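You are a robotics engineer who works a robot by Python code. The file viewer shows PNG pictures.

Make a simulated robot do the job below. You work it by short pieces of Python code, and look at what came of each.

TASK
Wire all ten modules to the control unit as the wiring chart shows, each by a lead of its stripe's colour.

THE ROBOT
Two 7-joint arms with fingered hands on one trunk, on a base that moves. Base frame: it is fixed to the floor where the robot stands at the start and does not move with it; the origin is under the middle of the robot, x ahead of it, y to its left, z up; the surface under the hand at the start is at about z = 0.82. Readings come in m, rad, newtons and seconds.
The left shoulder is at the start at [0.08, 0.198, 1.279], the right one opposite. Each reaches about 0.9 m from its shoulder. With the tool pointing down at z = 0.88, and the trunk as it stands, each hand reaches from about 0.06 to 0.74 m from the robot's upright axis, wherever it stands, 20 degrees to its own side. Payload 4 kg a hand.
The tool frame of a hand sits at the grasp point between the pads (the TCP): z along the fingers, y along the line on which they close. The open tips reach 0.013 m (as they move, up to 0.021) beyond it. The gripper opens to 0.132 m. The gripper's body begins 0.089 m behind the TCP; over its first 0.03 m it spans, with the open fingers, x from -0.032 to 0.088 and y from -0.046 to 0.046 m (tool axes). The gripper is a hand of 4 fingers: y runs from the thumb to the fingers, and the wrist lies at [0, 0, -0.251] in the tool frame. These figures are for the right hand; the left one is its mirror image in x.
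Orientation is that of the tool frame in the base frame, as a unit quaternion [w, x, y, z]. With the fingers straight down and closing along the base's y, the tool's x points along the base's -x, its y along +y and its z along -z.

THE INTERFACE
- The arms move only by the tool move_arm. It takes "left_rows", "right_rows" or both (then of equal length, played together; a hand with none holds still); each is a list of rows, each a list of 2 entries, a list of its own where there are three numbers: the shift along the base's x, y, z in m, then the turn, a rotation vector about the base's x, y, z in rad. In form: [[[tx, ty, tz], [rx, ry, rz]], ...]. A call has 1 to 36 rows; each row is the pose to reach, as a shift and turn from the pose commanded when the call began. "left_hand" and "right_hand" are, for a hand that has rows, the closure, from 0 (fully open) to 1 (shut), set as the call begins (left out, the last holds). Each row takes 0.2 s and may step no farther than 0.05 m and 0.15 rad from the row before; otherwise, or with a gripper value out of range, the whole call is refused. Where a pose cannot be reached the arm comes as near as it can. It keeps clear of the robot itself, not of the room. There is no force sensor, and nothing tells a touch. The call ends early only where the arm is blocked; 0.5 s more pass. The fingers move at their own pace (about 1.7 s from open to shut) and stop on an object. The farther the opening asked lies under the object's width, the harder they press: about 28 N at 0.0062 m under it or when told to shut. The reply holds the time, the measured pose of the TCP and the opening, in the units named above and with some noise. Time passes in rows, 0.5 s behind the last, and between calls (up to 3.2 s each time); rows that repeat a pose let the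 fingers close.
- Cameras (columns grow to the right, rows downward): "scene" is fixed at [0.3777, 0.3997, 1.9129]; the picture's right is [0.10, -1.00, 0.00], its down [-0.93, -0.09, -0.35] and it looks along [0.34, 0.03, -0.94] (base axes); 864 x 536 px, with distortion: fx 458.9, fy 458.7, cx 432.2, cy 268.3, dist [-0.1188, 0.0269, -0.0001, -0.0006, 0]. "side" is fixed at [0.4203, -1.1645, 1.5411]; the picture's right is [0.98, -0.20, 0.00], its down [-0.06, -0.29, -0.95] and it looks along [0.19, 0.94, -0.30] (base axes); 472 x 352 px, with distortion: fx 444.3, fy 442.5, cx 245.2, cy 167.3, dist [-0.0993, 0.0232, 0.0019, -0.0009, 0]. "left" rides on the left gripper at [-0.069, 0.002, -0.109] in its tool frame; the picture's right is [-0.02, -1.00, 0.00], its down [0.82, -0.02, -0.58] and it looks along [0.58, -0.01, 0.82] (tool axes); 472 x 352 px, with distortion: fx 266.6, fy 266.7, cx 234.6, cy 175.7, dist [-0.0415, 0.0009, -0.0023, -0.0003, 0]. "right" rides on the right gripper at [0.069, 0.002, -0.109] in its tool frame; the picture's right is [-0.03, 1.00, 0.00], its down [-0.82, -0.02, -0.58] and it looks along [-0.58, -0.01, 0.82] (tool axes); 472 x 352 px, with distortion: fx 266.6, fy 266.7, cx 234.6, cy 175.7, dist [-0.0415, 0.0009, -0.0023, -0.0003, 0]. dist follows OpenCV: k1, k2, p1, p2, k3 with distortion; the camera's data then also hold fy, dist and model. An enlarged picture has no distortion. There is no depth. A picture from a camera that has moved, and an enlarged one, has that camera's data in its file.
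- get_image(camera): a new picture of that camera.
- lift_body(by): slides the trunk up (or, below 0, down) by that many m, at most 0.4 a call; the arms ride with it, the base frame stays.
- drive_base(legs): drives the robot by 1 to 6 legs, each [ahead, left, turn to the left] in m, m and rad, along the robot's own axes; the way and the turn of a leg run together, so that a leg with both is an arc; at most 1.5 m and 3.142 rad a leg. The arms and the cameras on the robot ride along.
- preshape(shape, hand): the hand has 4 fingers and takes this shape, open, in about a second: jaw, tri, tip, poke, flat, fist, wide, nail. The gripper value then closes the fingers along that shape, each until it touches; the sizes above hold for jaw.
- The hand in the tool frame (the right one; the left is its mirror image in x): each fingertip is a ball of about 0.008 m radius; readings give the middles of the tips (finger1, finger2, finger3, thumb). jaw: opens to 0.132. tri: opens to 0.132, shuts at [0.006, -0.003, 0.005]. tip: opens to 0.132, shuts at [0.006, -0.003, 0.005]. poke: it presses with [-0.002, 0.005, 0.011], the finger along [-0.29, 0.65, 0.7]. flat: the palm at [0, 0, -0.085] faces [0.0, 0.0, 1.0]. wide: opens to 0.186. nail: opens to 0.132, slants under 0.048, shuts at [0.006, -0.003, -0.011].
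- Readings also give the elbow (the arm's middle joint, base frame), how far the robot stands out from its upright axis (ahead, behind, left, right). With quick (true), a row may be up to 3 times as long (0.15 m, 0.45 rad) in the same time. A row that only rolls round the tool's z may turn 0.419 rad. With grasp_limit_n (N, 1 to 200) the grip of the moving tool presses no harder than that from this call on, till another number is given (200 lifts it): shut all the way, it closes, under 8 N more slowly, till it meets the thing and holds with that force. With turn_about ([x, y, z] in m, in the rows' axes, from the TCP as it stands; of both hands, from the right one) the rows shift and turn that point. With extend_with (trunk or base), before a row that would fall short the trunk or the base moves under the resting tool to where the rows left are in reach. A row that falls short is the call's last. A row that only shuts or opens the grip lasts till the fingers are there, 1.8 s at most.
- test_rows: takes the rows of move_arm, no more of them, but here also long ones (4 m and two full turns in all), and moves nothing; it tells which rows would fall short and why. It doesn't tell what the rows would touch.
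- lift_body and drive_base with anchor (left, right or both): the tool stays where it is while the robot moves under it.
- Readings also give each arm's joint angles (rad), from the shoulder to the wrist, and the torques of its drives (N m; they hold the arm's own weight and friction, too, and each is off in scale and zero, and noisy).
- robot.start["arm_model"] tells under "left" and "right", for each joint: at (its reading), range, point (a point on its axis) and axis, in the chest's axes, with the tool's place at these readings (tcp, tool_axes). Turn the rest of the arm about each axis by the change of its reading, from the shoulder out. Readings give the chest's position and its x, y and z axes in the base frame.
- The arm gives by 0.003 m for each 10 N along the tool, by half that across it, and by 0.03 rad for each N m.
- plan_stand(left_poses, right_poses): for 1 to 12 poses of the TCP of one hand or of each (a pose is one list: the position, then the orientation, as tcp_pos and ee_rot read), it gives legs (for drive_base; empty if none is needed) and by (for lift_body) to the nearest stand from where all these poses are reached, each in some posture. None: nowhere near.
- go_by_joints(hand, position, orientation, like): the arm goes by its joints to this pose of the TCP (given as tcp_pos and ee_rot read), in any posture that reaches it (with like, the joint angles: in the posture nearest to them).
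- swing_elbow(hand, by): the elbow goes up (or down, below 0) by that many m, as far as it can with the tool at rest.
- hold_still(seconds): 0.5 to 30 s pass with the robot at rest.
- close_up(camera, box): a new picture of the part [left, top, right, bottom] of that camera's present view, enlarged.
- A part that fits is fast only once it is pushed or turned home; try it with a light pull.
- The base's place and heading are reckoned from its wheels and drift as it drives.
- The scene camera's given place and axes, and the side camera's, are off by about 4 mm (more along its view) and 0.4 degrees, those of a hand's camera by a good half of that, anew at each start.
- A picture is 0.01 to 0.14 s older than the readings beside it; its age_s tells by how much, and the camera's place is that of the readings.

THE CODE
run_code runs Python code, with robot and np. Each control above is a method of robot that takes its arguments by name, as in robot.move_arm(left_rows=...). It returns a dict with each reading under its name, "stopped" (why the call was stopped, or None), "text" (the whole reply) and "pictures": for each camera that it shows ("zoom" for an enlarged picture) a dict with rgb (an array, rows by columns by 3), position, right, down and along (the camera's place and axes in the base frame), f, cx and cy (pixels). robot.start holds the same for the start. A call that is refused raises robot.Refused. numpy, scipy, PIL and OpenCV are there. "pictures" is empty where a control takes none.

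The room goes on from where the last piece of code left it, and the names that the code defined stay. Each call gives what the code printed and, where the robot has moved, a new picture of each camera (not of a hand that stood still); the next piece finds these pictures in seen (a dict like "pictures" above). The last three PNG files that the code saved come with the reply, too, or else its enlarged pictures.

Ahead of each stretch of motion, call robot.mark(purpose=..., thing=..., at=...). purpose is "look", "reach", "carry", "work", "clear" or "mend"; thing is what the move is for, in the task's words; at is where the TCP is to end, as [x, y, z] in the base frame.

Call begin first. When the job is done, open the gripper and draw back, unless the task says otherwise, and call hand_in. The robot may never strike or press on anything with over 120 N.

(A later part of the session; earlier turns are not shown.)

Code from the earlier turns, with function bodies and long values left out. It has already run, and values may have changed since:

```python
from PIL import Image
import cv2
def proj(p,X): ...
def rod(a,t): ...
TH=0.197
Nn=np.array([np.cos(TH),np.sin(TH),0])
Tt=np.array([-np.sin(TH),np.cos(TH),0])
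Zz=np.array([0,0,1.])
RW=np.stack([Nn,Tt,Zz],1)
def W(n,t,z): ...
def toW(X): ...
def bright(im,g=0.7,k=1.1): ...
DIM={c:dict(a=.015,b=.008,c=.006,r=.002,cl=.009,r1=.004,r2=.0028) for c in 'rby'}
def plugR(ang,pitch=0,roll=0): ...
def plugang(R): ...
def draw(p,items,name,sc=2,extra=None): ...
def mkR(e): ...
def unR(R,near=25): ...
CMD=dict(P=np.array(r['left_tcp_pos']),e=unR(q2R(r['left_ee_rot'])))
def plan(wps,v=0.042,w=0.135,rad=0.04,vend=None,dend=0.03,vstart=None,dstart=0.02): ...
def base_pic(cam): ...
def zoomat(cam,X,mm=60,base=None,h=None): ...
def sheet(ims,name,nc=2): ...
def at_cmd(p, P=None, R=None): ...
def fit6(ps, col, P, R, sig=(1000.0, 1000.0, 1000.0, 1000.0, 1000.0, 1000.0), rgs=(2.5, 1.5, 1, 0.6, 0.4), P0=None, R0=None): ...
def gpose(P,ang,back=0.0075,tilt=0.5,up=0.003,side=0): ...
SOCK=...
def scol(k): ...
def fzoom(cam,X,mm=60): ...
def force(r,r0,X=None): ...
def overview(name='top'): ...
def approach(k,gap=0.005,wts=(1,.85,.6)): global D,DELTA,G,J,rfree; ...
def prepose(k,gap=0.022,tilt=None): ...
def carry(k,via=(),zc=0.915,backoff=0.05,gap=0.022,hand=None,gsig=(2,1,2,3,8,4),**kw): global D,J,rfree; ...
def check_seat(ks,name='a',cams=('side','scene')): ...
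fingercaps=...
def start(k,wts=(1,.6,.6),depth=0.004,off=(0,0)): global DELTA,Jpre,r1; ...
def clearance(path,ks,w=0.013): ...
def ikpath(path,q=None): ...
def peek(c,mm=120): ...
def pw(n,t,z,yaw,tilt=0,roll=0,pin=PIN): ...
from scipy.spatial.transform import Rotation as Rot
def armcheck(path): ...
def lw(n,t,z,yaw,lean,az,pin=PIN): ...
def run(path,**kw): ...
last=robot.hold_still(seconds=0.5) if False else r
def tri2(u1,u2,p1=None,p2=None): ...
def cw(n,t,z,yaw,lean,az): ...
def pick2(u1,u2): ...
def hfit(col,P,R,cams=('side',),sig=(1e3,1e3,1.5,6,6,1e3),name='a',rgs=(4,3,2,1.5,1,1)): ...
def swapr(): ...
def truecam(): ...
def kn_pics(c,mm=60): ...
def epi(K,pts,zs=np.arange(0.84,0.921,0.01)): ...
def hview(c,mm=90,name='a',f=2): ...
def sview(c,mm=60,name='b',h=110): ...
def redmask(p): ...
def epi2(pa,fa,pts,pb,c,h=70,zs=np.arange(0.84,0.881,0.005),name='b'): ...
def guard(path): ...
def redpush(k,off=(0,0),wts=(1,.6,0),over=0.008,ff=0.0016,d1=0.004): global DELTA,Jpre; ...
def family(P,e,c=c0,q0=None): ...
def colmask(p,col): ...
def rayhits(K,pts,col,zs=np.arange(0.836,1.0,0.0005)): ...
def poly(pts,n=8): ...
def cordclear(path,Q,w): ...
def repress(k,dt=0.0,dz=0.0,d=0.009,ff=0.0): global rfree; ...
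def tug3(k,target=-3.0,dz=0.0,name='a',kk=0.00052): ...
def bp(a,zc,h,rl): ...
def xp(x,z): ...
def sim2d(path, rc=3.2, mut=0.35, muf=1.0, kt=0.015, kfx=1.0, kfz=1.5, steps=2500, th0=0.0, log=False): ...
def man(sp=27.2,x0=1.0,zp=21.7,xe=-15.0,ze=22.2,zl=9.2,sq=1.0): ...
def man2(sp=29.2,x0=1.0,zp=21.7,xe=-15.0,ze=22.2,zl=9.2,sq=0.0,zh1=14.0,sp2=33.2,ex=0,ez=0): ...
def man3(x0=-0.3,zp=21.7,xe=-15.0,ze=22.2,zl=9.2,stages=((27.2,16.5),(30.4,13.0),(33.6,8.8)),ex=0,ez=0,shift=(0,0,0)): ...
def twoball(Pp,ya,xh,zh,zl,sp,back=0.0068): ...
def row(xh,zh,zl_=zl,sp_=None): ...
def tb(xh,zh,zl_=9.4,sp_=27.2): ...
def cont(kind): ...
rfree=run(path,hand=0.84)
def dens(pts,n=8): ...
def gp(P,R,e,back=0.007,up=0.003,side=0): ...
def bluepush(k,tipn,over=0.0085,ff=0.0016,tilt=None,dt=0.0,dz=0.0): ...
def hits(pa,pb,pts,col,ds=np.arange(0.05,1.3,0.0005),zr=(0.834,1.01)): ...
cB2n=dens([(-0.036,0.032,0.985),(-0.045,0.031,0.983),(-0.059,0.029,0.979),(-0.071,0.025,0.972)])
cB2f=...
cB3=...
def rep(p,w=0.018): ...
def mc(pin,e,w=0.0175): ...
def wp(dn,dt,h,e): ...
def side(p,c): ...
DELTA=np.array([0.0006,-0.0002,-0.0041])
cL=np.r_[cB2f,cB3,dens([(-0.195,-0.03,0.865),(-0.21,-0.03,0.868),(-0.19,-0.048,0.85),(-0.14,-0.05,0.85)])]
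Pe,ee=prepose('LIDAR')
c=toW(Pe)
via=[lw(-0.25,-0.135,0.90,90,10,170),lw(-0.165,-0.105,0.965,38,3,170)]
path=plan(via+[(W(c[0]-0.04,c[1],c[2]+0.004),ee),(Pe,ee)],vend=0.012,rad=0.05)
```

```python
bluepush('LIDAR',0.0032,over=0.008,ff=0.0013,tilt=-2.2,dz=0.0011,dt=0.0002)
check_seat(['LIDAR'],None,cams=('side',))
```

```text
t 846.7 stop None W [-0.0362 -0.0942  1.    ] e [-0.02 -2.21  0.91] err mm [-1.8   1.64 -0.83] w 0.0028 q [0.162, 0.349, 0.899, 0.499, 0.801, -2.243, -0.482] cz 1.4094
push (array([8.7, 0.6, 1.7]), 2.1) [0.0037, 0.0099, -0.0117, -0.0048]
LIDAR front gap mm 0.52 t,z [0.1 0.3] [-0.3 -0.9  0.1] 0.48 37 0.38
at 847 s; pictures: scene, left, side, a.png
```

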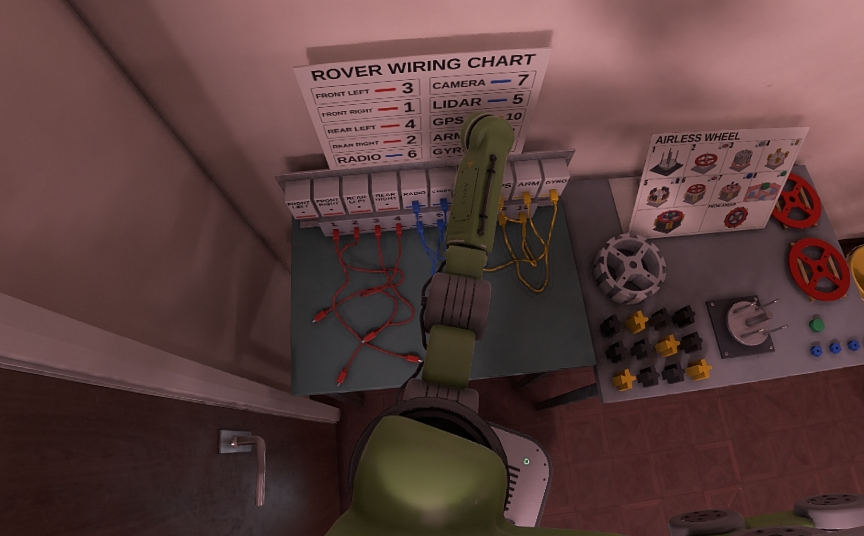

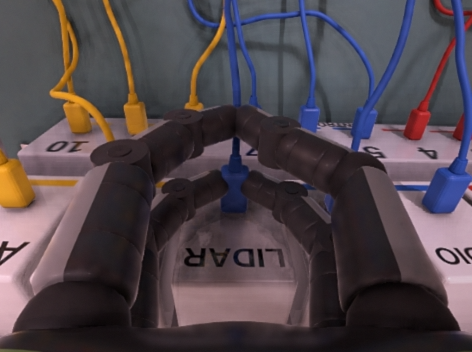

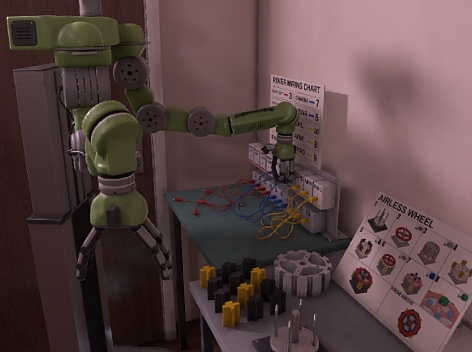

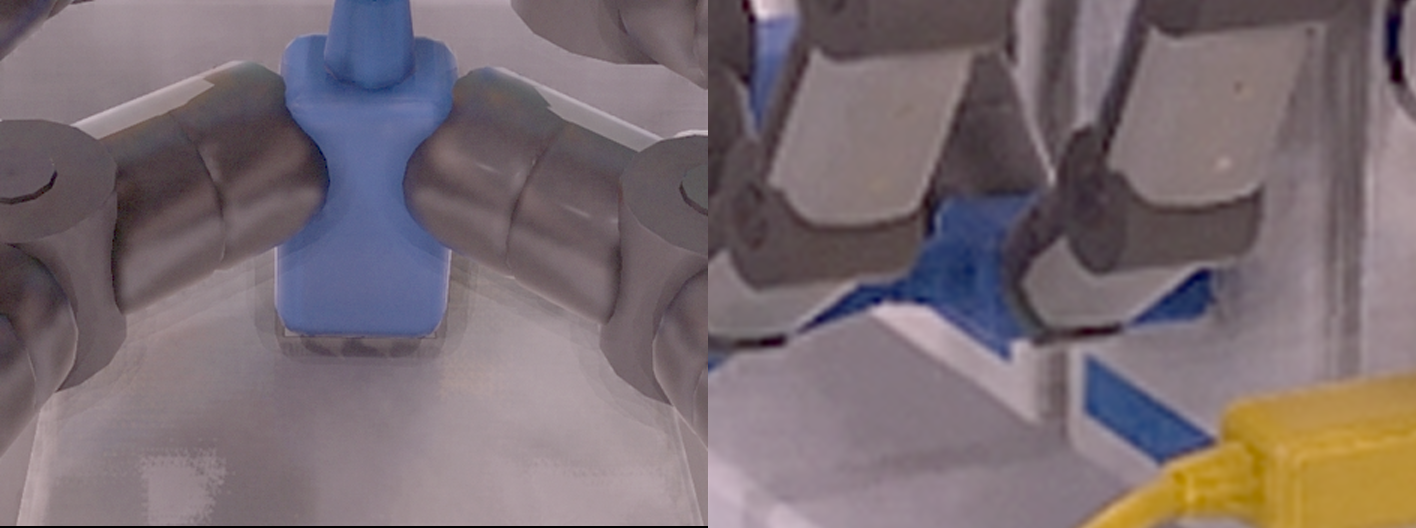

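```python
B=CMD['P'].copy();e=CMD['e'].copy()
r=run(np.array([np.r_[B+0.003*Nn+0.0002*Zz,e]]));print(force(r,rfree),[t[1] for t in r['left_fingertips']])
check_seat(['LIDAR'],None,cams=('side',))
tug3('LIDAR',dz=-0.0015,kk=0.00050)
check_seat(['LIDAR','GPS','ARM','GYRO',8,9,10],'b',cams=('side',))
```

```text
t 847.2 stop None W [-0.0359 -0.0942  1.    ] e [-0.13 -2.32  1.03] err mm [-4.49  1.68 -1.03] w 0.0028 q [0.164, 0.365, 0.885, 0.492, 0.796, -2.238, -0.487] cz 1.4092
(array([14.1,  0.5,  0. ]), 2.9) [0.0037, 0.0099, -0.0117, -0.0048]
LIDAR front gap mm 0.31 t,z [0.1 0.2] [-0.2 -0.8  0.1] 0.45 37 0.37
t 848.4 stop None W [-0.0368 -0.0954  0.9983] e [-0.02 -1.86  0.99] err mm [ 3.2   0.42 -1.23] w 0.0033 q [0.159, 0.318, 0.927, 0.515, 0.801, -2.246, -0.475] cz 1.4095
pull 8.6 (array([-5.1,  0. ,  1.6]), 3.2)
LIDAR front gap mm 0.09 t,z [0. 0.] [ 0.1 -0.2 -0.1] 0.27 35 0.37
GPS front gap mm 0.12 t,z [-0.1 -0.2] [ 0.2  0.8 -0.3] 0.14 66 0.27
ARM front gap mm 0.25 t,z [-0.1 -0.3] [ 0.1  1.1 -0.4] 0.17 65 0.27
GYRO front gap mm 0.09 t,z [-0.  -0.1] [-0.3  0.5 -0.1] 0.11 67 0.26
8 front gap mm -1.33 t,z [0.  0.1] [-2.1  0.5 -0.1] 0.66 57 0.43
9 front gap mm 0.08 t,z [0.  0.1] [0.6 0.1 0. ] 0.1 62 0.27
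10 front gap mm -0.13 t,z [0.1 0.3] [-0.3 -0.2 -0.2] 0.11 64 0.27
at 848 s; pictures: scene, side, a.png, b.png
```

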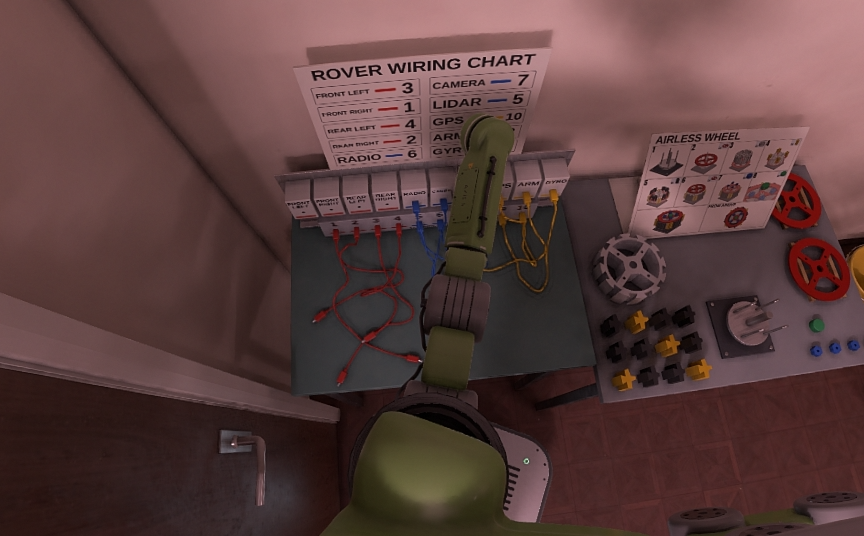

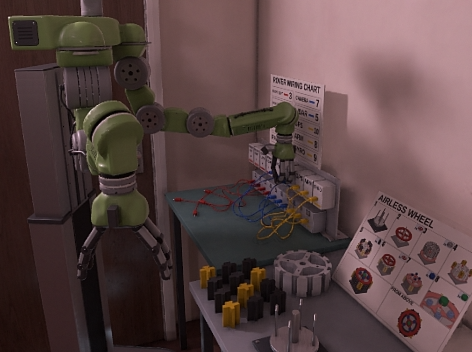

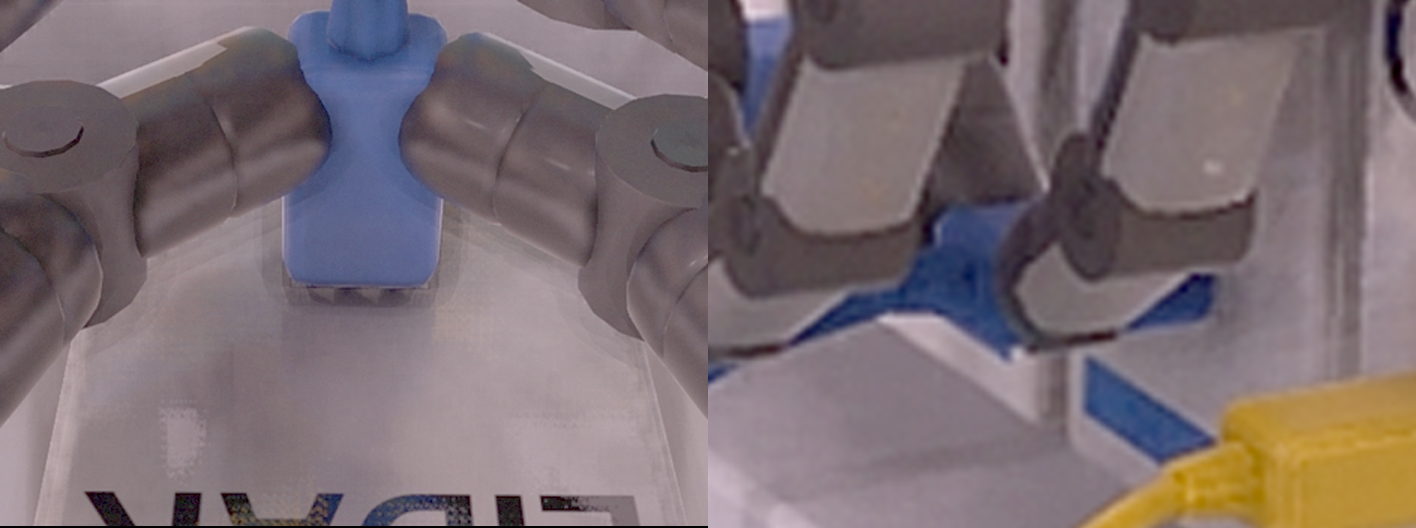

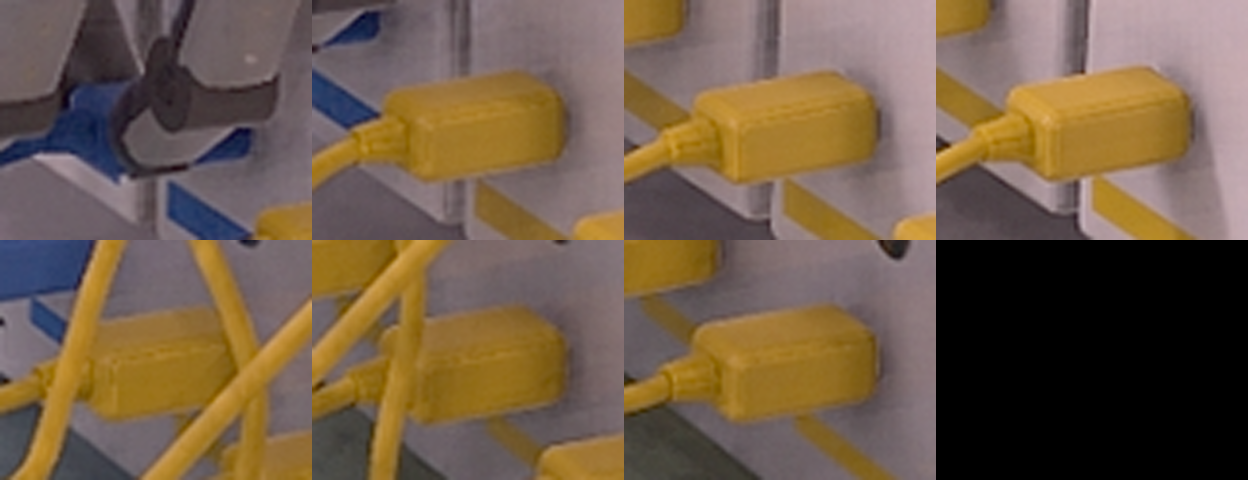

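```python
overview()
RF={}
for nm_,a in (('R4',(-0.333,0.071,0.842,-104)),('R3',(-0.268,0.167,0.847,122)),('R2',(-0.357,0.238,0.842,153)),('R1',(-0.207,0.283,0.842,122))):
    P=W(*a[:3]);pp=[fzoom(c,P,70) for c in ('scene','side')]
    best=None
    for rl in (0,45,90,-45):
        P2,R2,inf=fit6(pp,'r',P,plugR(a[3],0,rl),sig=(1e3,1e3,1e3,25,25,1e3),rgs=(4,3,2,1.5,1,1))
        print(nm_,rl,toW(P2),plugang(R2).round(1),inf['med'],inf['n'])
        if best is None or inf['med']<best[2]['med']: best=(P2,R2,inf,pp)
    RF[nm_]=best
ims=[]
for k,(P2,R2,inf,pp) in RF.items():
    for p in pp:
        im=draw(dict(p,rgb=bright(p['rgb'],.7)),[('r',P2,R2)],None,3.0);u=proj(p,P2)[0]*3;h=170
        ims.append(np.pad(im,((400,400),(400,400),(0,0)))[int(u[1])+400-h:int(u[1])+400+h,int(u[0])+400-h:int(u[0])+400+h])
sheet(ims,'a',4)
peek((-0.2,0.17,0.86),230)
```

```text
R4 0 [-0.3312  0.0714  0.8437] [-108.5   -0.7   -0.1] 0.22 139
R4 45 [-0.3312  0.0714  0.8437] [-108.1   -3.3   16.1] 0.22 139
R4 90 [-0.3312  0.0714  0.8438] [-108.2   -1.7   79.5] 0.2 142
R4 -45 [-0.3312  0.0714  0.8437] [-108.1   -4.1  -63.4] 0.21 138
R3 0 [-0.2703  0.1677  0.8464] [120.    4.7  -9.4] 0.23 148
R3 45 [-0.2702  0.1678  0.8462] [119.7   2.2  61.4] 0.28 147
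R3 90 [-0.2703  0.1678  0.8462] [119.4   2.   91. ] 0.23 149
R3 -45 [-0.2703  0.1677  0.8463] [120.    3.7 -18.7] 0.19 149
R2 0 [-0.3581  0.2379  0.8436] [150.    0.4   1.7] 0.15 159
R2 45 [-0.3581  0.238   0.8436] [149.8  -0.5  51.2] 0.17 161
R2 90 [-0.3581  0.238   0.8436] [150.    0.2 101.9] 0.16 162
R2 -45 [-0.3581  0.238   0.8435] [149.8  -0.5 -27.8] 0.19 162
R1 0 [-0.2082  0.2855  0.8429] [124.6   0.1   2.6] 0.14 157
R1 45 [-0.2082  0.2855  0.8429] [123.5  -2.6  38.2] 0.22 154
R1 90 [-0.2082  0.2855  0.8429] [124.4  -0.4 102.5] 0.17 158
R1 -45 [-0.2082  0.2855  0.8428] [124.1  -1.  -43.9] 0.1 158
at 848 s; pictures: a.png, b.png, c.png
```

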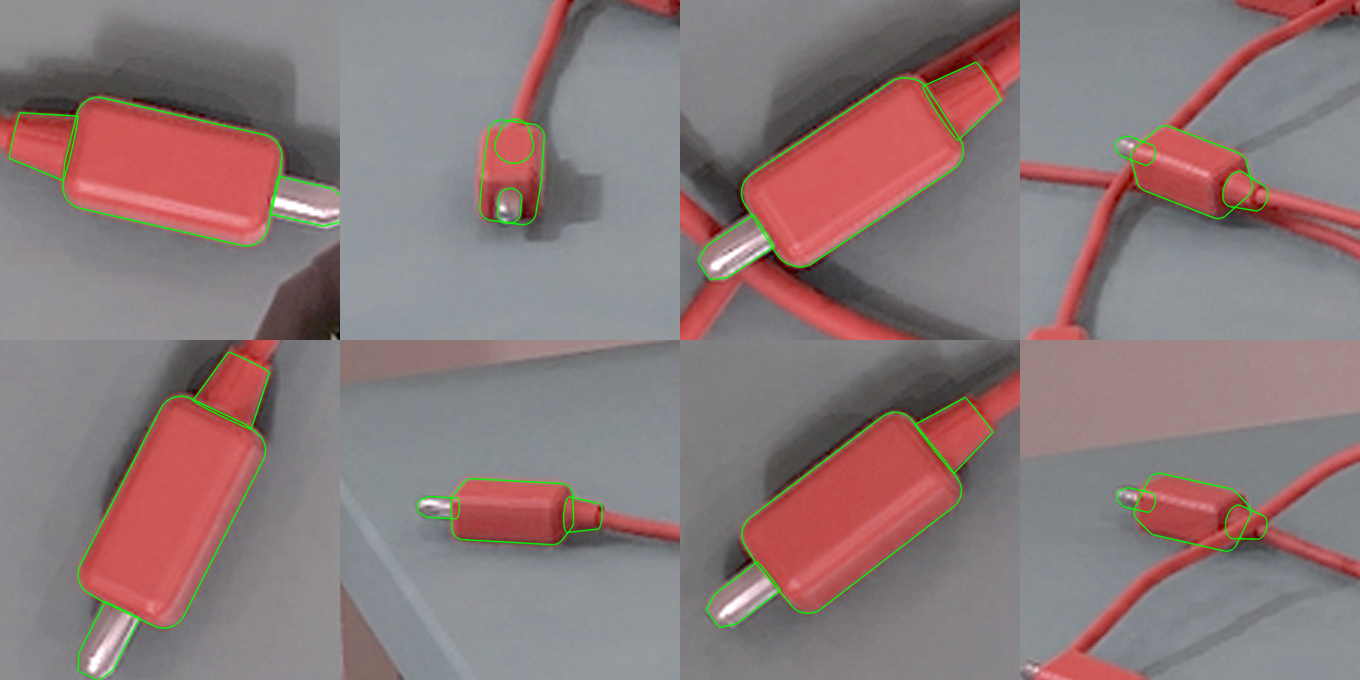

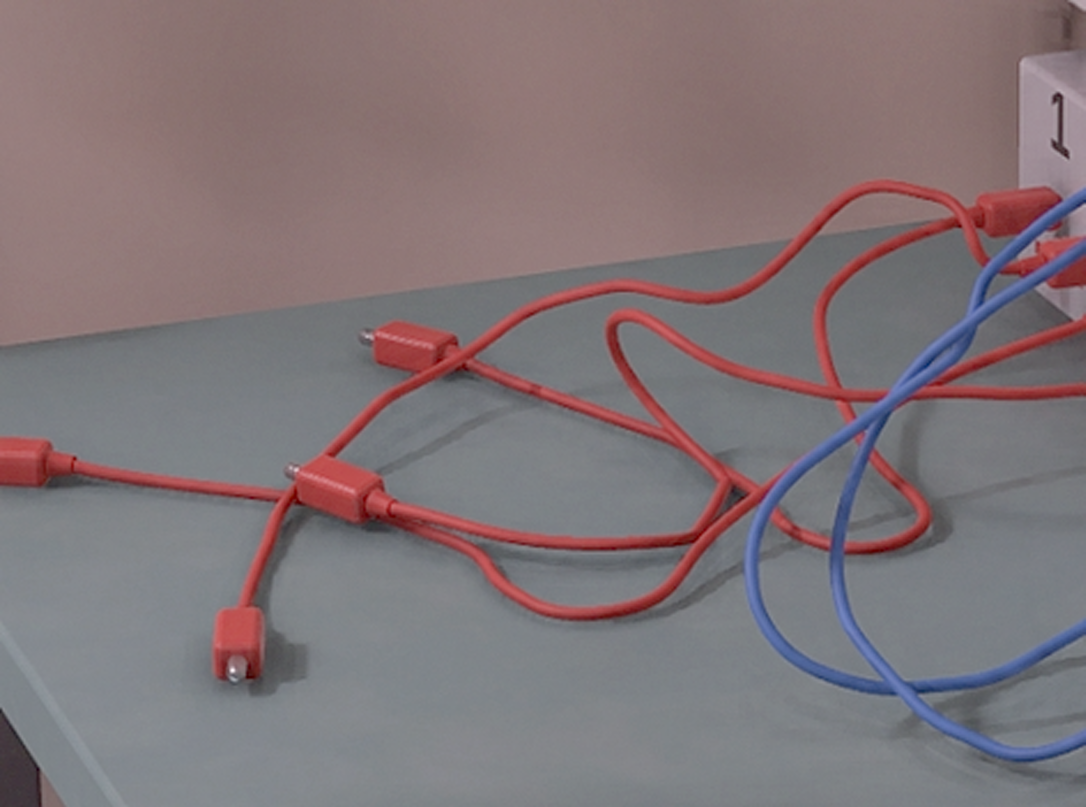

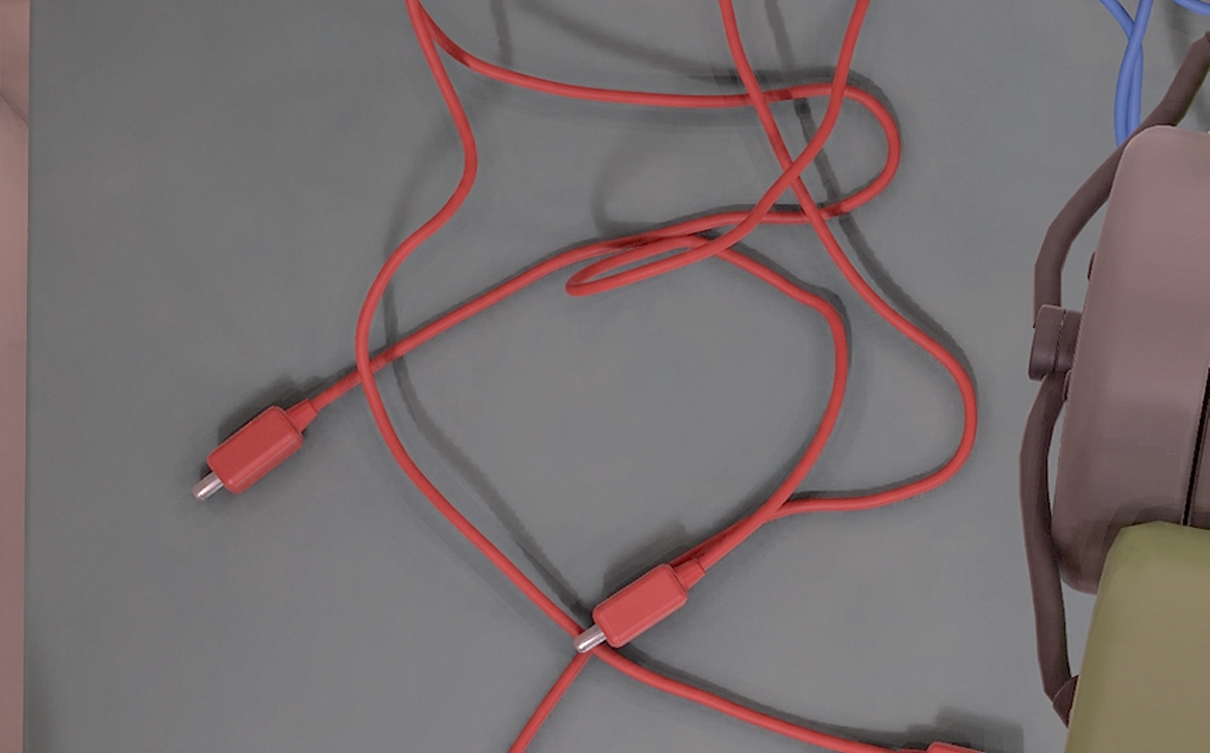

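```python
RP={'R4':(W(-0.3312,0.0714,0.843),-108),'R3':(W(-0.2703,0.1677,0.8464),120),'R2':(W(-0.3581,0.238,0.843),150),'R1':(W(-0.2082,0.2855,0.8429),124)}
last0=last
def with_base(dn,dt,dth=0,dz=0):
    l=dict(last0);c=np.array(last0['chest position']);bp=np.array([0.2125,0.2359,0]);Rz=rod(Zz,dth)
    l['chest position']=(bp+Rz@(c-bp)+dn*Nn+dt*Tt+dz*Zz).tolist();l['chest axes']=(Rz@np.array(last0['chest axes']).T).T.tolist();return l
def study(dn,dt,dth=0,dz=0):
    global last
    last=with_base(dn,dt,dth,dz);out=[]
    try:
        for k,(P,a) in RP.items():
            Pg,eg=gpose(P-RW@DELTA,a,back=0.007,tilt=0,up=0.001)
            mod={'R4':'RR','R3':'RL','R2':'FL','R1':'FR'}[k];Pm,em=pw(-0.015,SOCK[mod][1],0.987,0,1,0)
            p1=plan([(Pg+0.09*Zz,eg),(Pg,eg)]);p2=np.r_[p1,np.linspace(np.r_[Pg,eg],np.r_[Pg+0.04*Zz,eg],3),np.linspace(np.r_[Pg+0.04*Zz,eg],np.r_[Pm,em],20)]
            Q=ikpath(p2);A=armcheck(p2);m=A[:,0]-(-0.031+0.9*np.clip(0.18-A[:,1],0,0.025));m[A[:,1]>=0.215]=0.05;n1=len(p1)
            out.append('%s m %.3f/%.3f q %s | mod err %.4f q4 %.2f'%(k,m[n1-5:n1+3].min(),m[n1:].min(),np.round(Q[n1-1][0],2),np.max(Q[-1][1]),Q[-1][0][3]))
    finally: last=last0
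    print((dn,dt,dth,dz));print('\n'.join(out))
for a in ((0,0),(-0.05,0),(-0.07,0),(-0.09,0),(-0.08,0.05)): study(*a)
print({k:v for k,v in last.items() if 'stand' in k or 'out' in k or 'base' in k})
```

```text
(0, 0, 0, 0)
R4 m -0.013/-0.002 q [ 0.64 -0.65  0.52  1.82  0.71 -2.08 -2.94] | mod err 0.0000 q4 0.73
R3 m -0.014/-0.008 q [ 0.77 -0.81  1.34  0.96  0.57 -1.8   0.77] | mod err 0.0000 q4 0.60
R2 m 0.025/0.025 q [ 1.15 -0.95  1.37  1.04  0.55 -1.76  0.89] | mod err 0.0000 q4 0.52
R1 m 0.051/0.050 q [ 1.   -0.28  1.12  0.66  0.57 -1.81  0.61] | mod err 0.0000 q4 0.59
(-0.05, 0, 0, 0)
R4 m 0.001/0.010 q [ 0.61 -0.52  0.58  1.66  0.73 -2.11 -2.88] | mod err 0.0000 q4 0.58
R3 m 0.002/0.008 q [ 0.72 -0.6   1.3   0.79  0.57 -1.81  0.82] | mod err 0.0000 q4 0.47
R2 m 0.019/0.022 q [ 1.05 -0.78  1.37  0.88  0.55 -1.77  1.  ] | mod err 0.0001 q4 0.37
R1 m 0.089/0.050 q [ 0.94 -0.06  0.99  0.53  0.55 -1.77  0.65] | mod err 0.0000 q4 0.45
(-0.07, 0, 0, 0)
R4 m 0.008/0.017 q [ 0.59 -0.47  0.59  1.59  0.73 -2.12 -2.87] | mod err 0.0000 q4 0.51
R3 m 0.012/0.017 q [ 0.71 -0.51  1.28  0.72  0.57 -1.8   0.83] | mod err 0.0000 q4 0.41
R2 m 0.020/0.023 q [ 1.01 -0.71  1.37  0.81  0.55 -1.77  1.03] | mod err 0.0000 q4 0.30
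R1 m 0.103/0.050 q [ 0.92  0.04  0.93  0.48  0.54 -1.74  0.66] | mod err 0.0000 q4 0.39
(-0.09, 0, 0, 0)
R4 m 0.014/0.022 q [ 0.59 -0.42  0.62  1.5   0.73 -2.11 -2.87] | mod err 0.0000 q4 0.42
R3 m 0.021/0.026 q [ 0.69 -0.42  1.28  0.62  0.55 -1.78  0.83] | mod err 0.0000 q4 0.33
R2 m 0.022/0.025 q [ 0.98 -0.64  1.38  0.72  0.54 -1.75  1.06] | mod err 0.0106 q4 0.41
R1 m 0.050/0.050 q [ 0.9   0.15  0.87  0.39  0.52 -1.7   0.66] | mod err 0.0001 q4 0.31
(-0.08, 0.05, 0, 0)
R4 m -0.000/0.008 q [ 0.42 -0.51  0.71  1.48  0.71 -2.08 -2.72] | mod err 0.0000 q4 0.41
R3 m 0.000/0.005 q [ 0.57 -0.54  1.4   0.58  0.53 -1.73  0.94] | mod err 0.0000 q4 0.33
R2 m -0.001/0.002 q [ 0.86 -0.78  1.38  0.86  0.55 -1.77  1.19] | mod err 0.0001 q4 0.34
R1 m 0.094/0.050 q [ 0.81 -0.03  1.06  0.39  0.52 -1.7   0.75] | mod err 0.0000 q4 0.34
{"left joints allow a turn about the tool's z of": [2.793, -3.491], 'stands out': [0.667, 0.275, 0.342, 0.678]}
at 848 s; pictures: none, as the robot has not moved
```

```python
for a in ((-0.06,-0.03),(-0.07,-0.03),(-0.075,-0.015),(-0.08,0,0,-0.03),(-0.07,0,0,0.02),(-0.07,0,-0.12),(-0.07,0,0.12)): study(*a)
print(TH)
```

```text
(-0.06, -0.03, 0, 0)
R4 m 0.014/0.023 q [ 0.7  -0.46  0.55  1.62  0.74 -2.13 -2.98] | mod err 0.0000 q4 0.55
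R3 m 0.018/0.023 q [ 0.79 -0.5   1.25  0.75  0.57 -1.82  0.75] | mod err 0.0000 q4 0.44
R2 m 0.033/0.035 q [ 1.11 -0.66  1.33  0.81  0.56 -1.79  0.95] | mod err 0.0001 q4 0.30
R1 m 0.106/0.050 q [ 0.99  0.08  0.89  0.48  0.54 -1.75  0.59] | mod err 0.0000 q4 0.41
(-0.07, -0.03, 0, 0)
R4 m 0.017/0.026 q [ 0.7  -0.43  0.56  1.59  0.74 -2.13 -2.97] | mod err 0.0000 q4 0.51
R3 m 0.022/0.027 q [ 0.79 -0.46  1.24  0.72  0.57 -1.82  0.76] | mod err 0.0000 q4 0.41
R2 m 0.033/0.036 q [ 1.09 -0.62  1.32  0.78  0.56 -1.79  0.97] | mod err 0.0024 q4 0.33
R1 m 0.111/0.050 q [ 0.98  0.13  0.85  0.46  0.53 -1.73  0.6 ] | mod err 0.0000 q4 0.37
(-0.075, -0.015, 0, 0)
R4 m 0.014/0.023 q [ 0.64 -0.44  0.58  1.57  0.73 -2.12 -2.92] | mod err 0.0000 q4 0.49
R3 m 0.019/0.024 q [ 0.74 -0.46  1.25  0.71  0.57 -1.81  0.8 ] | mod err 0.0000 q4 0.39
R2 m 0.027/0.030 q [ 1.04 -0.65  1.34  0.78  0.55 -1.78  1.01] | mod err 0.0012 q4 0.33
R1 m 0.109/0.050 q [ 0.94  0.11  0.87  0.45  0.53 -1.73  0.63] | mod err 0.0000 q4 0.37
(-0.08, 0, 0, -0.03)
R4 m 0.009/0.020 q [ 0.59 -0.43  0.6   1.64  0.83 -2.28 -2.77] | mod err 0.0000 q4 0.49
R3 m 0.012/0.016 q [ 0.7  -0.52  1.4   0.65  0.59 -1.86  0.86] | mod err 0.0000 q4 0.37
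R2 m 0.020/0.023 q [ 1.   -0.7   1.38  0.88  0.61 -1.9   1.11] | mod err 0.0001 q4 0.33
R1 m 0.106/0.050 q [ 0.91  0.04  1.03  0.42  0.57 -1.81  0.7 ] | mod err 0.0000 q4 0.36
(-0.07, 0, 0, 0.02)
R4 m 0.010/0.017 q [ 0.59 -0.46  0.58  1.53  0.68 -2.02 -2.92] | mod err 0.0000 q4 0.50
R3 m 0.015/0.021 q [ 0.71 -0.46  1.18  0.74  0.55 -1.76  0.81] | mod err 0.0000 q4 0.41
R2 m 0.023/0.026 q [ 1.01 -0.66  1.27  0.82  0.53 -1.73  1.01] | mod err 0.0002 q4 0.28
R1 m 0.105/0.050 q [ 0.92  0.08  0.84  0.48  0.51 -1.69  0.63] | mod err 0.0000 q4 0.39
(-0.07, 0, -0.12, 0)
R4 m 0.016/0.025 q [ 0.79 -0.49  0.56  1.64  0.73 -2.12 -2.95] | mod err 0.0000 q4 0.57
R3 m 0.021/0.025 q [ 0.89 -0.54  1.27  0.78  0.57 -1.82  0.77] | mod err 0.0000 q4 0.46
R2 m 0.042/0.044 q [ 1.21 -0.71  1.34  0.84  0.56 -1.78  0.96] | mod err 0.0002 q4 0.34
R1 m 0.102/0.050 q [ 1.1   0.02  0.93  0.5   0.54 -1.76  0.61] | mod err 0.0000 q4 0.43
(-0.07, 0, 0.12, 0)
R4 m 0.011/0.020 q [ 0.41 -0.45  0.65  1.5   0.72 -2.1  -2.82] | mod err 0.0000 q4 0.41
R3 m 0.008/0.013 q [ 0.53 -0.46  1.32  0.6   0.55 -1.76  0.87] | mod err 0.0000 q4 0.33
R2 m 0.003/0.006 q [ 0.82 -0.69  1.38  0.77  0.55 -1.76  1.1 ] | mod err 0.0008 q4 0.33
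R1 m 0.107/0.050 q [ 0.75  0.09  0.94  0.39  0.52 -1.7   0.69] | mod err 0.0000 q4 0.33
0.197
at 848 s; pictures: none, as the robot has not moved
```

```python
c=toW(CMD['P']);e0=CMD['e'].copy()
wps=[(CMD['P']+0.003*Nn+0.016*Zz,e0),(W(c[0]-0.012,c[1]+0.012,c[2]+0.042),np.array([2,0,0.]))]
path=np.r_[[np.r_[CMD['P']+0.003*Nn,e0]]*2,plan(wps,rad=0.02,vstart=0.012,dstart=0.012)]
print(len(path),guard(path),clearance(path[3:],['GPS','CAMERA'],0.019))
robot.mark(purpose='clear',thing='the seated LIDAR plug',at=path[-1,:3].tolist())
r=run(path,hand=0.84)
la=dict(last)
robot.mark(purpose='reach',thing='red plug of the lead in port 4 (base backs off for arm room)',at=(RP['R3'][0]+0.01*Zz).tolist())
r=robot.drive_base(legs=[[-0.0613,-0.0338,-0.10]]);print(r['text'][:900]);print(r['stopped'])
```

```text
4 (np.float64(0.1406), 3, np.float64(-2.37), np.float64(-0.48), np.float64(-0.37)) {'GPS': (np.float64(55.1), 0), 'CAMERA': (np.float64(38.9), 0)}
t 849.7 stop None W [-0.05   -0.0841  1.0413] e [1.92 0.35 0.07] err mm [ 1.96 -0.27 -0.23] w 0.0206 q [0.176, 0.192, 1.122, 0.571, 0.906, -2.396, -0.354] cz 1.4069
time: 851.4
left_tcp_pos: [0.7823, 0.2863, 1.0441]
left_ee_rot: [0.0, 0.998, 0.066, 0.005]
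left_width: 0.0205
left_shape: tip
left_fingertips: [[-0.0183, 0.0193, 0.0048], [0.0184, 0.019, 0.0066], [0.0179, -0.019, 0.0049], [-0.019, -0.0178, 0.0047]]
left_joint angles: [0.178, 0.192, 1.124, 0.567, 0.909, -2.4, -0.353]
left_joint torques: [0.17, 14.38, 13.51, 5.59, -0.25, -0.08, 0.06]
left_elbow: [0.4872, 0.3398, 1.2351]
right_tcp_pos: [0.2022, -0.4639, 1.1367]
right_ee_rot: [0.0, 0.8, 0.6, 0.004]
right_width: 0.1317
right_shape: jaw
right_fingertips: [[0.0184, 0.074, 0.0047], [-0.0186, 0.0741, 0.0051], [-0.0177, -0.074, 0.0054], [0.0176, -0.0734, 0.0061]]
right_joint angles: [1.1, 0.096, 1.531, 0.407, 1.936, 2.765, 0.766]
right_joint torques: [-3.17, 14.02, 13.27, 5.63, 0.09, 0.54, 0.11]
right_elbow: [0.1691, -0.1779, 1.2853]
trunk travel left (down, up): [-0.817, 0.023]
robot x, y, headin
None
at 851 s; pictures: scene, right, left, side
```

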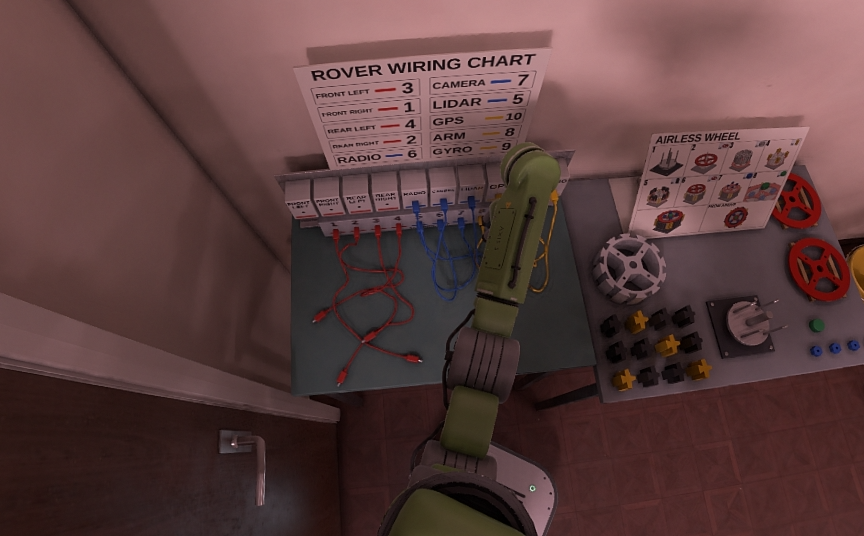

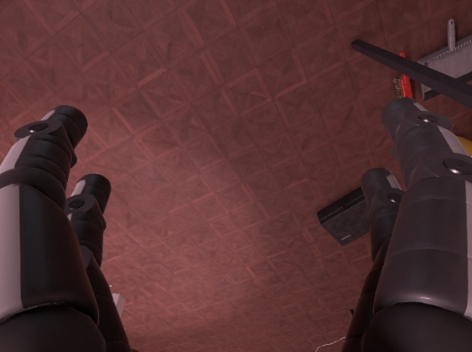

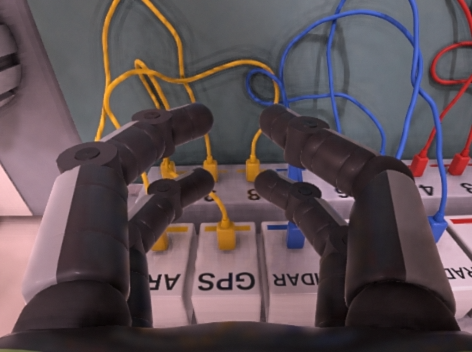

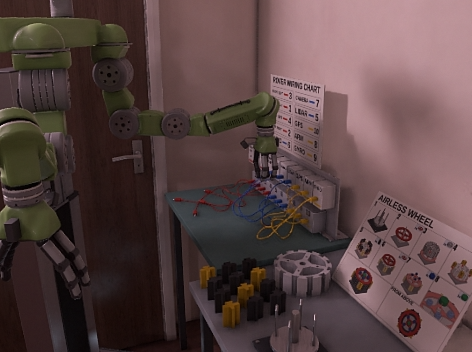

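```python
print({k:v for k,v in r.items() if k not in ('text','pictures') and not k.startswith(('left_','right_'))})
Ra=np.array(la['chest axes']).T;Rb=np.array(r['chest axes']).T;dR=Rb@Ra.T;dy=np.degrees(np.arctan2(dR[1,0],dR[0,0]))
ca,cb=np.array(la['chest position']),np.array(r['chest position'])
Pn=cb+rod(Zz,np.radians(dy))@(CMD['P']-ca);print(dy,toW(ca),toW(cb),toW(Pn),toW(np.array(r['left_tcp_pos'])))
Pn[2]=CMD['P'][2]
CMD['P']=Pn;CMD['e']=CMD['e']+[dy,0,0];last=r
qq=r['left_ee_rot'];print(CMD['e'],np.round(unR(Rot.from_quat([qq[1],qq[2],qq[3],qq[0]]).as_matrix()),2))
DELTA=np.array([0.0008,-0.0002,-0.0042])
Pt=CMD['P']+RW@DELTA;Rt=mkR(CMD['e']);b=at_cmd(base_pic('left'),Pt,Rt);ims=[]
for k in ('GPS',8,4,3):
    col=scol(k);P=W(*(SOCK[k]-[DIM[col]['a'],0,0]));pa=at_cmd(zoomat('left',P,80,b),Pt,Rt);pa['mask']=[(c0,r_) for c0,r_,s_,x_ in fingercaps(Pt,Rt,0.019,0.019)]
    P2,R2,inf=fit6([pa],col,P,plugR(0),sig=(1e3,1e3,0.3,0.5,0.5,3),rgs=(6,4,3,2,1.5,1,1));print(k,((toW(P2)-toW(P))*1e3).round(1),plugang(R2).round(1),inf['med'],inf['n'])
    ims.append(draw(dict(pa,rgb=bright(pa['rgb'],.6)),[(col,P2,R2)],None,1.2))
sheet(ims,'a',2)
check_seat([1,2,3,4,5,6,7,'RADIO','CAMERA'],None)
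```

```text
{'stopped': None, 'time': 851.4, 'trunk travel left (down, up)': [-0.817, 0.023], 'robot x, y, heading': [0.1437, 0.22, -0.354], 'stands out': [0.635, 0.275, 0.347, 0.683], 'chest position': [0.1393, 0.2149, 1.4074], 'chest axes': [[0.9384, -0.3455, 0.0023], [0.3454, 0.9384, 0.0038], [-0.0034, -0.0028, 1.0]]}
-5.676575295823337 [-0.6972 -0.09    1.4069] [-0.7748 -0.0912  1.4074] [-0.1322 -0.1489  1.042 ] [-0.1303 -0.147   1.0441]
[-3.6766  0.      0.    ] [-3.72  0.57 -0.04]
GPS [-7.9 -1.2 -1. ] [-1.7 -1.4 -1.2] 1.1 117
8 [-6.4 -1.5 -0.4] [ 0.5 -0.6  1. ] 0.76 106
4 [-5.1 -7.  -0.4] [ 0.9 -0.4  0.2] 0.56 112
3 [-4.6 -6.9 -0.7] [ 1.2 -1.5 -0.3] 0.66 150
1 front gap mm 0.19 t,z [0.1 0.2] [ 0.4 -0.8  0.7] 0.23 142 0.15
2 front gap mm -0.26 t,z [0.5 0.1] [-0.7 -2.5  2.8] 0.83 146 0.16
3 front gap mm 0.35 t,z [0.2 0. ] [ 0.7 -0.4  1.3] 0.17 151 0.14
4 front gap mm 0.11 t,z [-0.2 -0.2] [ 0.8  2.2 -2.3] 0.46 148 0.15
5 front gap mm -0.12 t,z [-0.3 -0.1] [ 0.8 -0.1  0. ] 0.2 150 0.13
6 front gap mm 0.56 t,z [-0.7  0. ] [ 1.8  0.  -1.4] 0.15 154 0.12
7 front gap mm 0.18 t,z [-0.1  0.3] [-0.5  0.1 -2.2] 0.24 160 0.13
RADIO front gap mm -0.01 t,z [-0.4 -0.1] [ 1.7 -2.2  0.2] 0.27 126 0.16
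CAMERA front gap mm 0.03 t,z [-0.4  0.3] [ 0.8 -0.5 -1.9] 0.36 169 0.12
at 851 s; pictures: a.png
```

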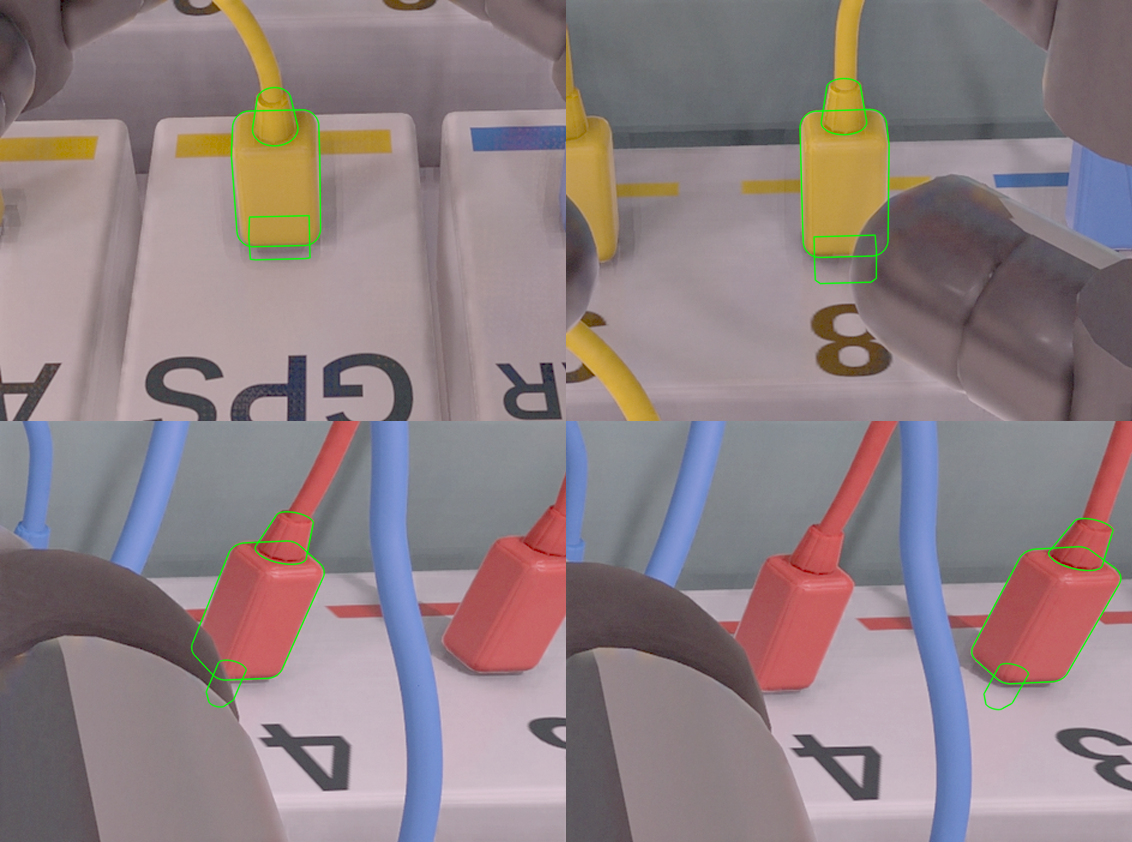

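```python
from scipy.optimize import least_squares
g=robot.get_image(camera='left');print(g['text'][:400])
pl=g['pictures']['left'];print(toW(np.array(pl['position'])),toW(b['position']),np.round(np.array(pl['along'])-b['along'],4))
DELTA=np.array([0.0070,0.001,-0.0030])
def handpnp(ks):
    Pt=CMD['P']+RW@DELTA;Rt=mkR(CMD['e']);b=at_cmd(base_pic('left'),Pt,Rt);obs=[]
    for k in ks:
        col=scol(k);P=W(*(SOCK[k]-[DIM[col]['a'],0,0]));pa=at_cmd(zoomat('left',P,80,b),Pt,Rt);pa['mask']=[(c0,r_) for c0,r_,s_,x_ in fingercaps(Pt,Rt,0.019,0.019)]
        P2,R2,inf=fit6([pa],col,P,plugR(0),sig=(1e3,1e3,3,0.5,0.5,3),rgs=(6,4,3,2,1.5,1,1));print(k,((toW(P2)-toW(P))*1e3).round(1),plugang(R2).round(1),inf['med'],inf['n'])
        if inf['n']>60 and inf['med']<1.0: d=P2-pa['position'];obs.append((P,d/np.linalg.norm(d)))
    o=b['position']
    def f(x):
        Rr=Rot.from_rotvec(RW@x[3:]*np.pi/180).as_matrix();oo=Pt+RW@x[:3]*1e-3+Rr@(o-Pt);res=[]
        for P,d in obs:
            v=P-oo;res+=list((v/np.linalg.norm(v)-Rr@d)*np.linalg.norm(v)*1e3/0.4)
        return np.r_[res,x[3:]/0.3,x[:3]/8]
    s=least_squares(f,np.zeros(6));print('x',s.x.round(2),'rms',np.sqrt(np.mean(s.fun**2)).round(2));return s.x
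x=handpnp(['GPS','LIDAR',8,9,4,3])
```

```text
taken
[-0.1998 -0.1457  1.1526] [-0.2019 -0.1467  1.1485] [0.0086 0.0017 0.0063]
GPS [ 7.  -0.5 -7.5] [-0.6  1.  -0.9] 0.46 124
LIDAR [ 5.4  0.1 -5.3] [-2.1 -0.1  0. ] 0.25 69
8 [ 3.5 -0.1 -4.8] [-0.1  0.3  0.6] 0.44 107
9 [ 3.  -0.4 -4.9] [-1.1  0.1 -0.3] 0.49 87
4 [ 4.4 -1.8 -3.9] [0.6 0.4 0.2] 0.19 113
3 [ 5.2 -0.6 -4.6] [-0.4 -0.2  0. ] 0.13 153
x [-4.25 -0.63  4.27  0.06 -0.26  0.4 ] rms 0.54
at 851 s; pictures: 2660_zoom.png, 2661_zoom.png, 2662_zoom.png
```

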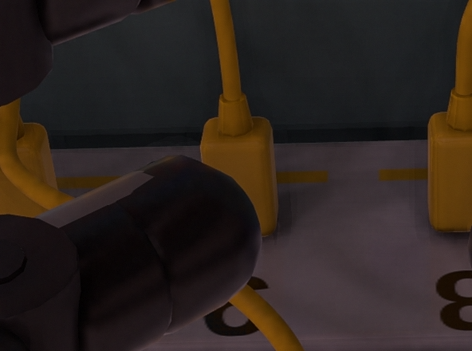

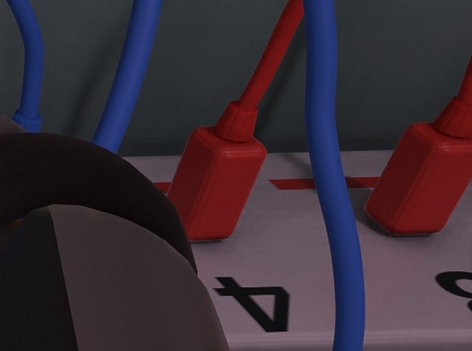

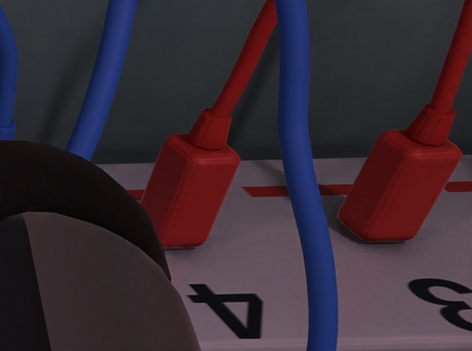

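```python
print(la['chest axes'])
DELTA=np.array([0.0028,0.0004,-0.0005])
cR3=dens([(-0.034,0.078,0.881),(-0.064,0.078,0.881),(-0.095,0.082,0.883),(-0.135,0.097,0.885),(-0.150,0.107,0.887),(-0.163,0.118,0.889),(-0.173,0.131,0.894),(-0.179,0.147,0.897),(-0.181,0.165,0.890),(-0.175,0.179,0.875)])
cB1=dens([(-0.036,-0.096,0.985),(-0.08,-0.096,0.97),(-0.12,-0.10,0.93),(-0.13,-0.11,0.89)])
cBall=np.r_[cB2n,cB2f,cB3,cB1]
P3,R3_=W(-0.2703,0.1677,0.8464),plugR(120,4,-12)
Pg,eg=gp(P3,R3_,[120,0,0],back=0.007,up=0.001)
wps=[(W(-0.15,0.02,1.025),np.array([55,0,0.])),(W(-0.21,0.135,0.975),np.array([100,0,0.])),(Pg+0.06*Zz,eg),(Pg+0.026*Zz,eg)]
path=plan(wps,rad=0.06,vend=0.015)
print(len(path),guard(path),cordclear(path,cBall,0.019),cordclear(path,cR3,0.019),guard(np.r_[path,[np.r_[Pg,eg]]]))
A=armcheck(path);print(np.round(A[:,0]+0.031-0.9*np.clip(0.18-A[:,1],0,0.025),3))
```

```text
[[0.968, -0.251, -0.0017], [0.251, 0.968, 0.001], [0.0014, -0.0014, 1.0]]
22 (np.float64(0.026), 17, np.float64(-2.39), np.float64(-0.35), np.float64(0.85)) (np.float64(55.6), 9, [-0.093, 0.019, 0.958]) (np.float64(18.9), 21, [-0.179, 0.152, 0.895]) (np.float64(0.026), 17, np.float64(-2.39), np.float64(-0.35), np.float64(0.85))
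[0.141 0.138 0.132 0.125 0.117 0.109 0.103 0.098 0.093 0.087 0.078 0.066 0.055 0.046 0.039 0.034 0.028 0.026 0.027 0.028 0.029 0.029]
at 851 s; pictures: none, as the robot has not moved
```

```python
robot.mark(purpose='reach',thing='red plug of the lead in port 4',at=Pg.tolist())
r=run(path,hand=0.85)
print(r['chest axes'])
Pc,Rc=hfit('r',P3,R3_,sig=(1e3,1e3,1e3,6,6,15),cams=(),rgs=(6,4,3,2,1.5,1,1))
print('delta est',((toW(P3)-toW(Pc))*1e3).round(1))
def tipsview(name='b',mm=70):
    Pt=CMD['P']+RW@DELTA;Rt=mkR(CMD['e']);p=fzoom('side',Pt,mm);im=cv2.resize(bright(p['rgb'],.55),None,fx=2.5,fy=2.5,interpolation=cv2.INTER_CUBIC);im=np.ascontiguousarray(im)
    for t_ in last['left_fingertips']:
        X=Pt+Rt@np.array(t_);u=(proj(p,X)[0]+0.5)*2.5-0.5;rr=0.008*p['f']/((X-p['position'])@p['along'])*2.5;cv2.circle(im,(int(round(u[0])),int(round(u[1]))),int(round(rr)),(0,255,0),1)
    Image.fromarray(im).save(name+'.png')
tipsview()
```

```text
t 856.3 stop None W [-0.2538  0.1486  0.88  ] e [119.68   0.31   0.14] err mm [6.78 2.89 1.59] w 0.0194 q [0.857, -0.559, 1.367, 0.74, 0.599, -1.883, 0.813] cz 1.4074
[[0.9386, -0.3449, -0.0012], [0.3449, 0.9386, 0.0006], [0.001, -0.001, 1.0]]
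[-0.2703  0.1649  0.8506] [119.8  -1.1 -14.4] {'med': 0.57, 'n': 123, 'sd': [0.3, 0.47, 0.85, 1.08, 1.41, 0.4]}
pinch in plug [-4.5  -0.42 -4.02]
delta est [ 2.8  3.2 -4.7]
at 856 s; pictures: scene, right, left, side, a.png, b.png
```

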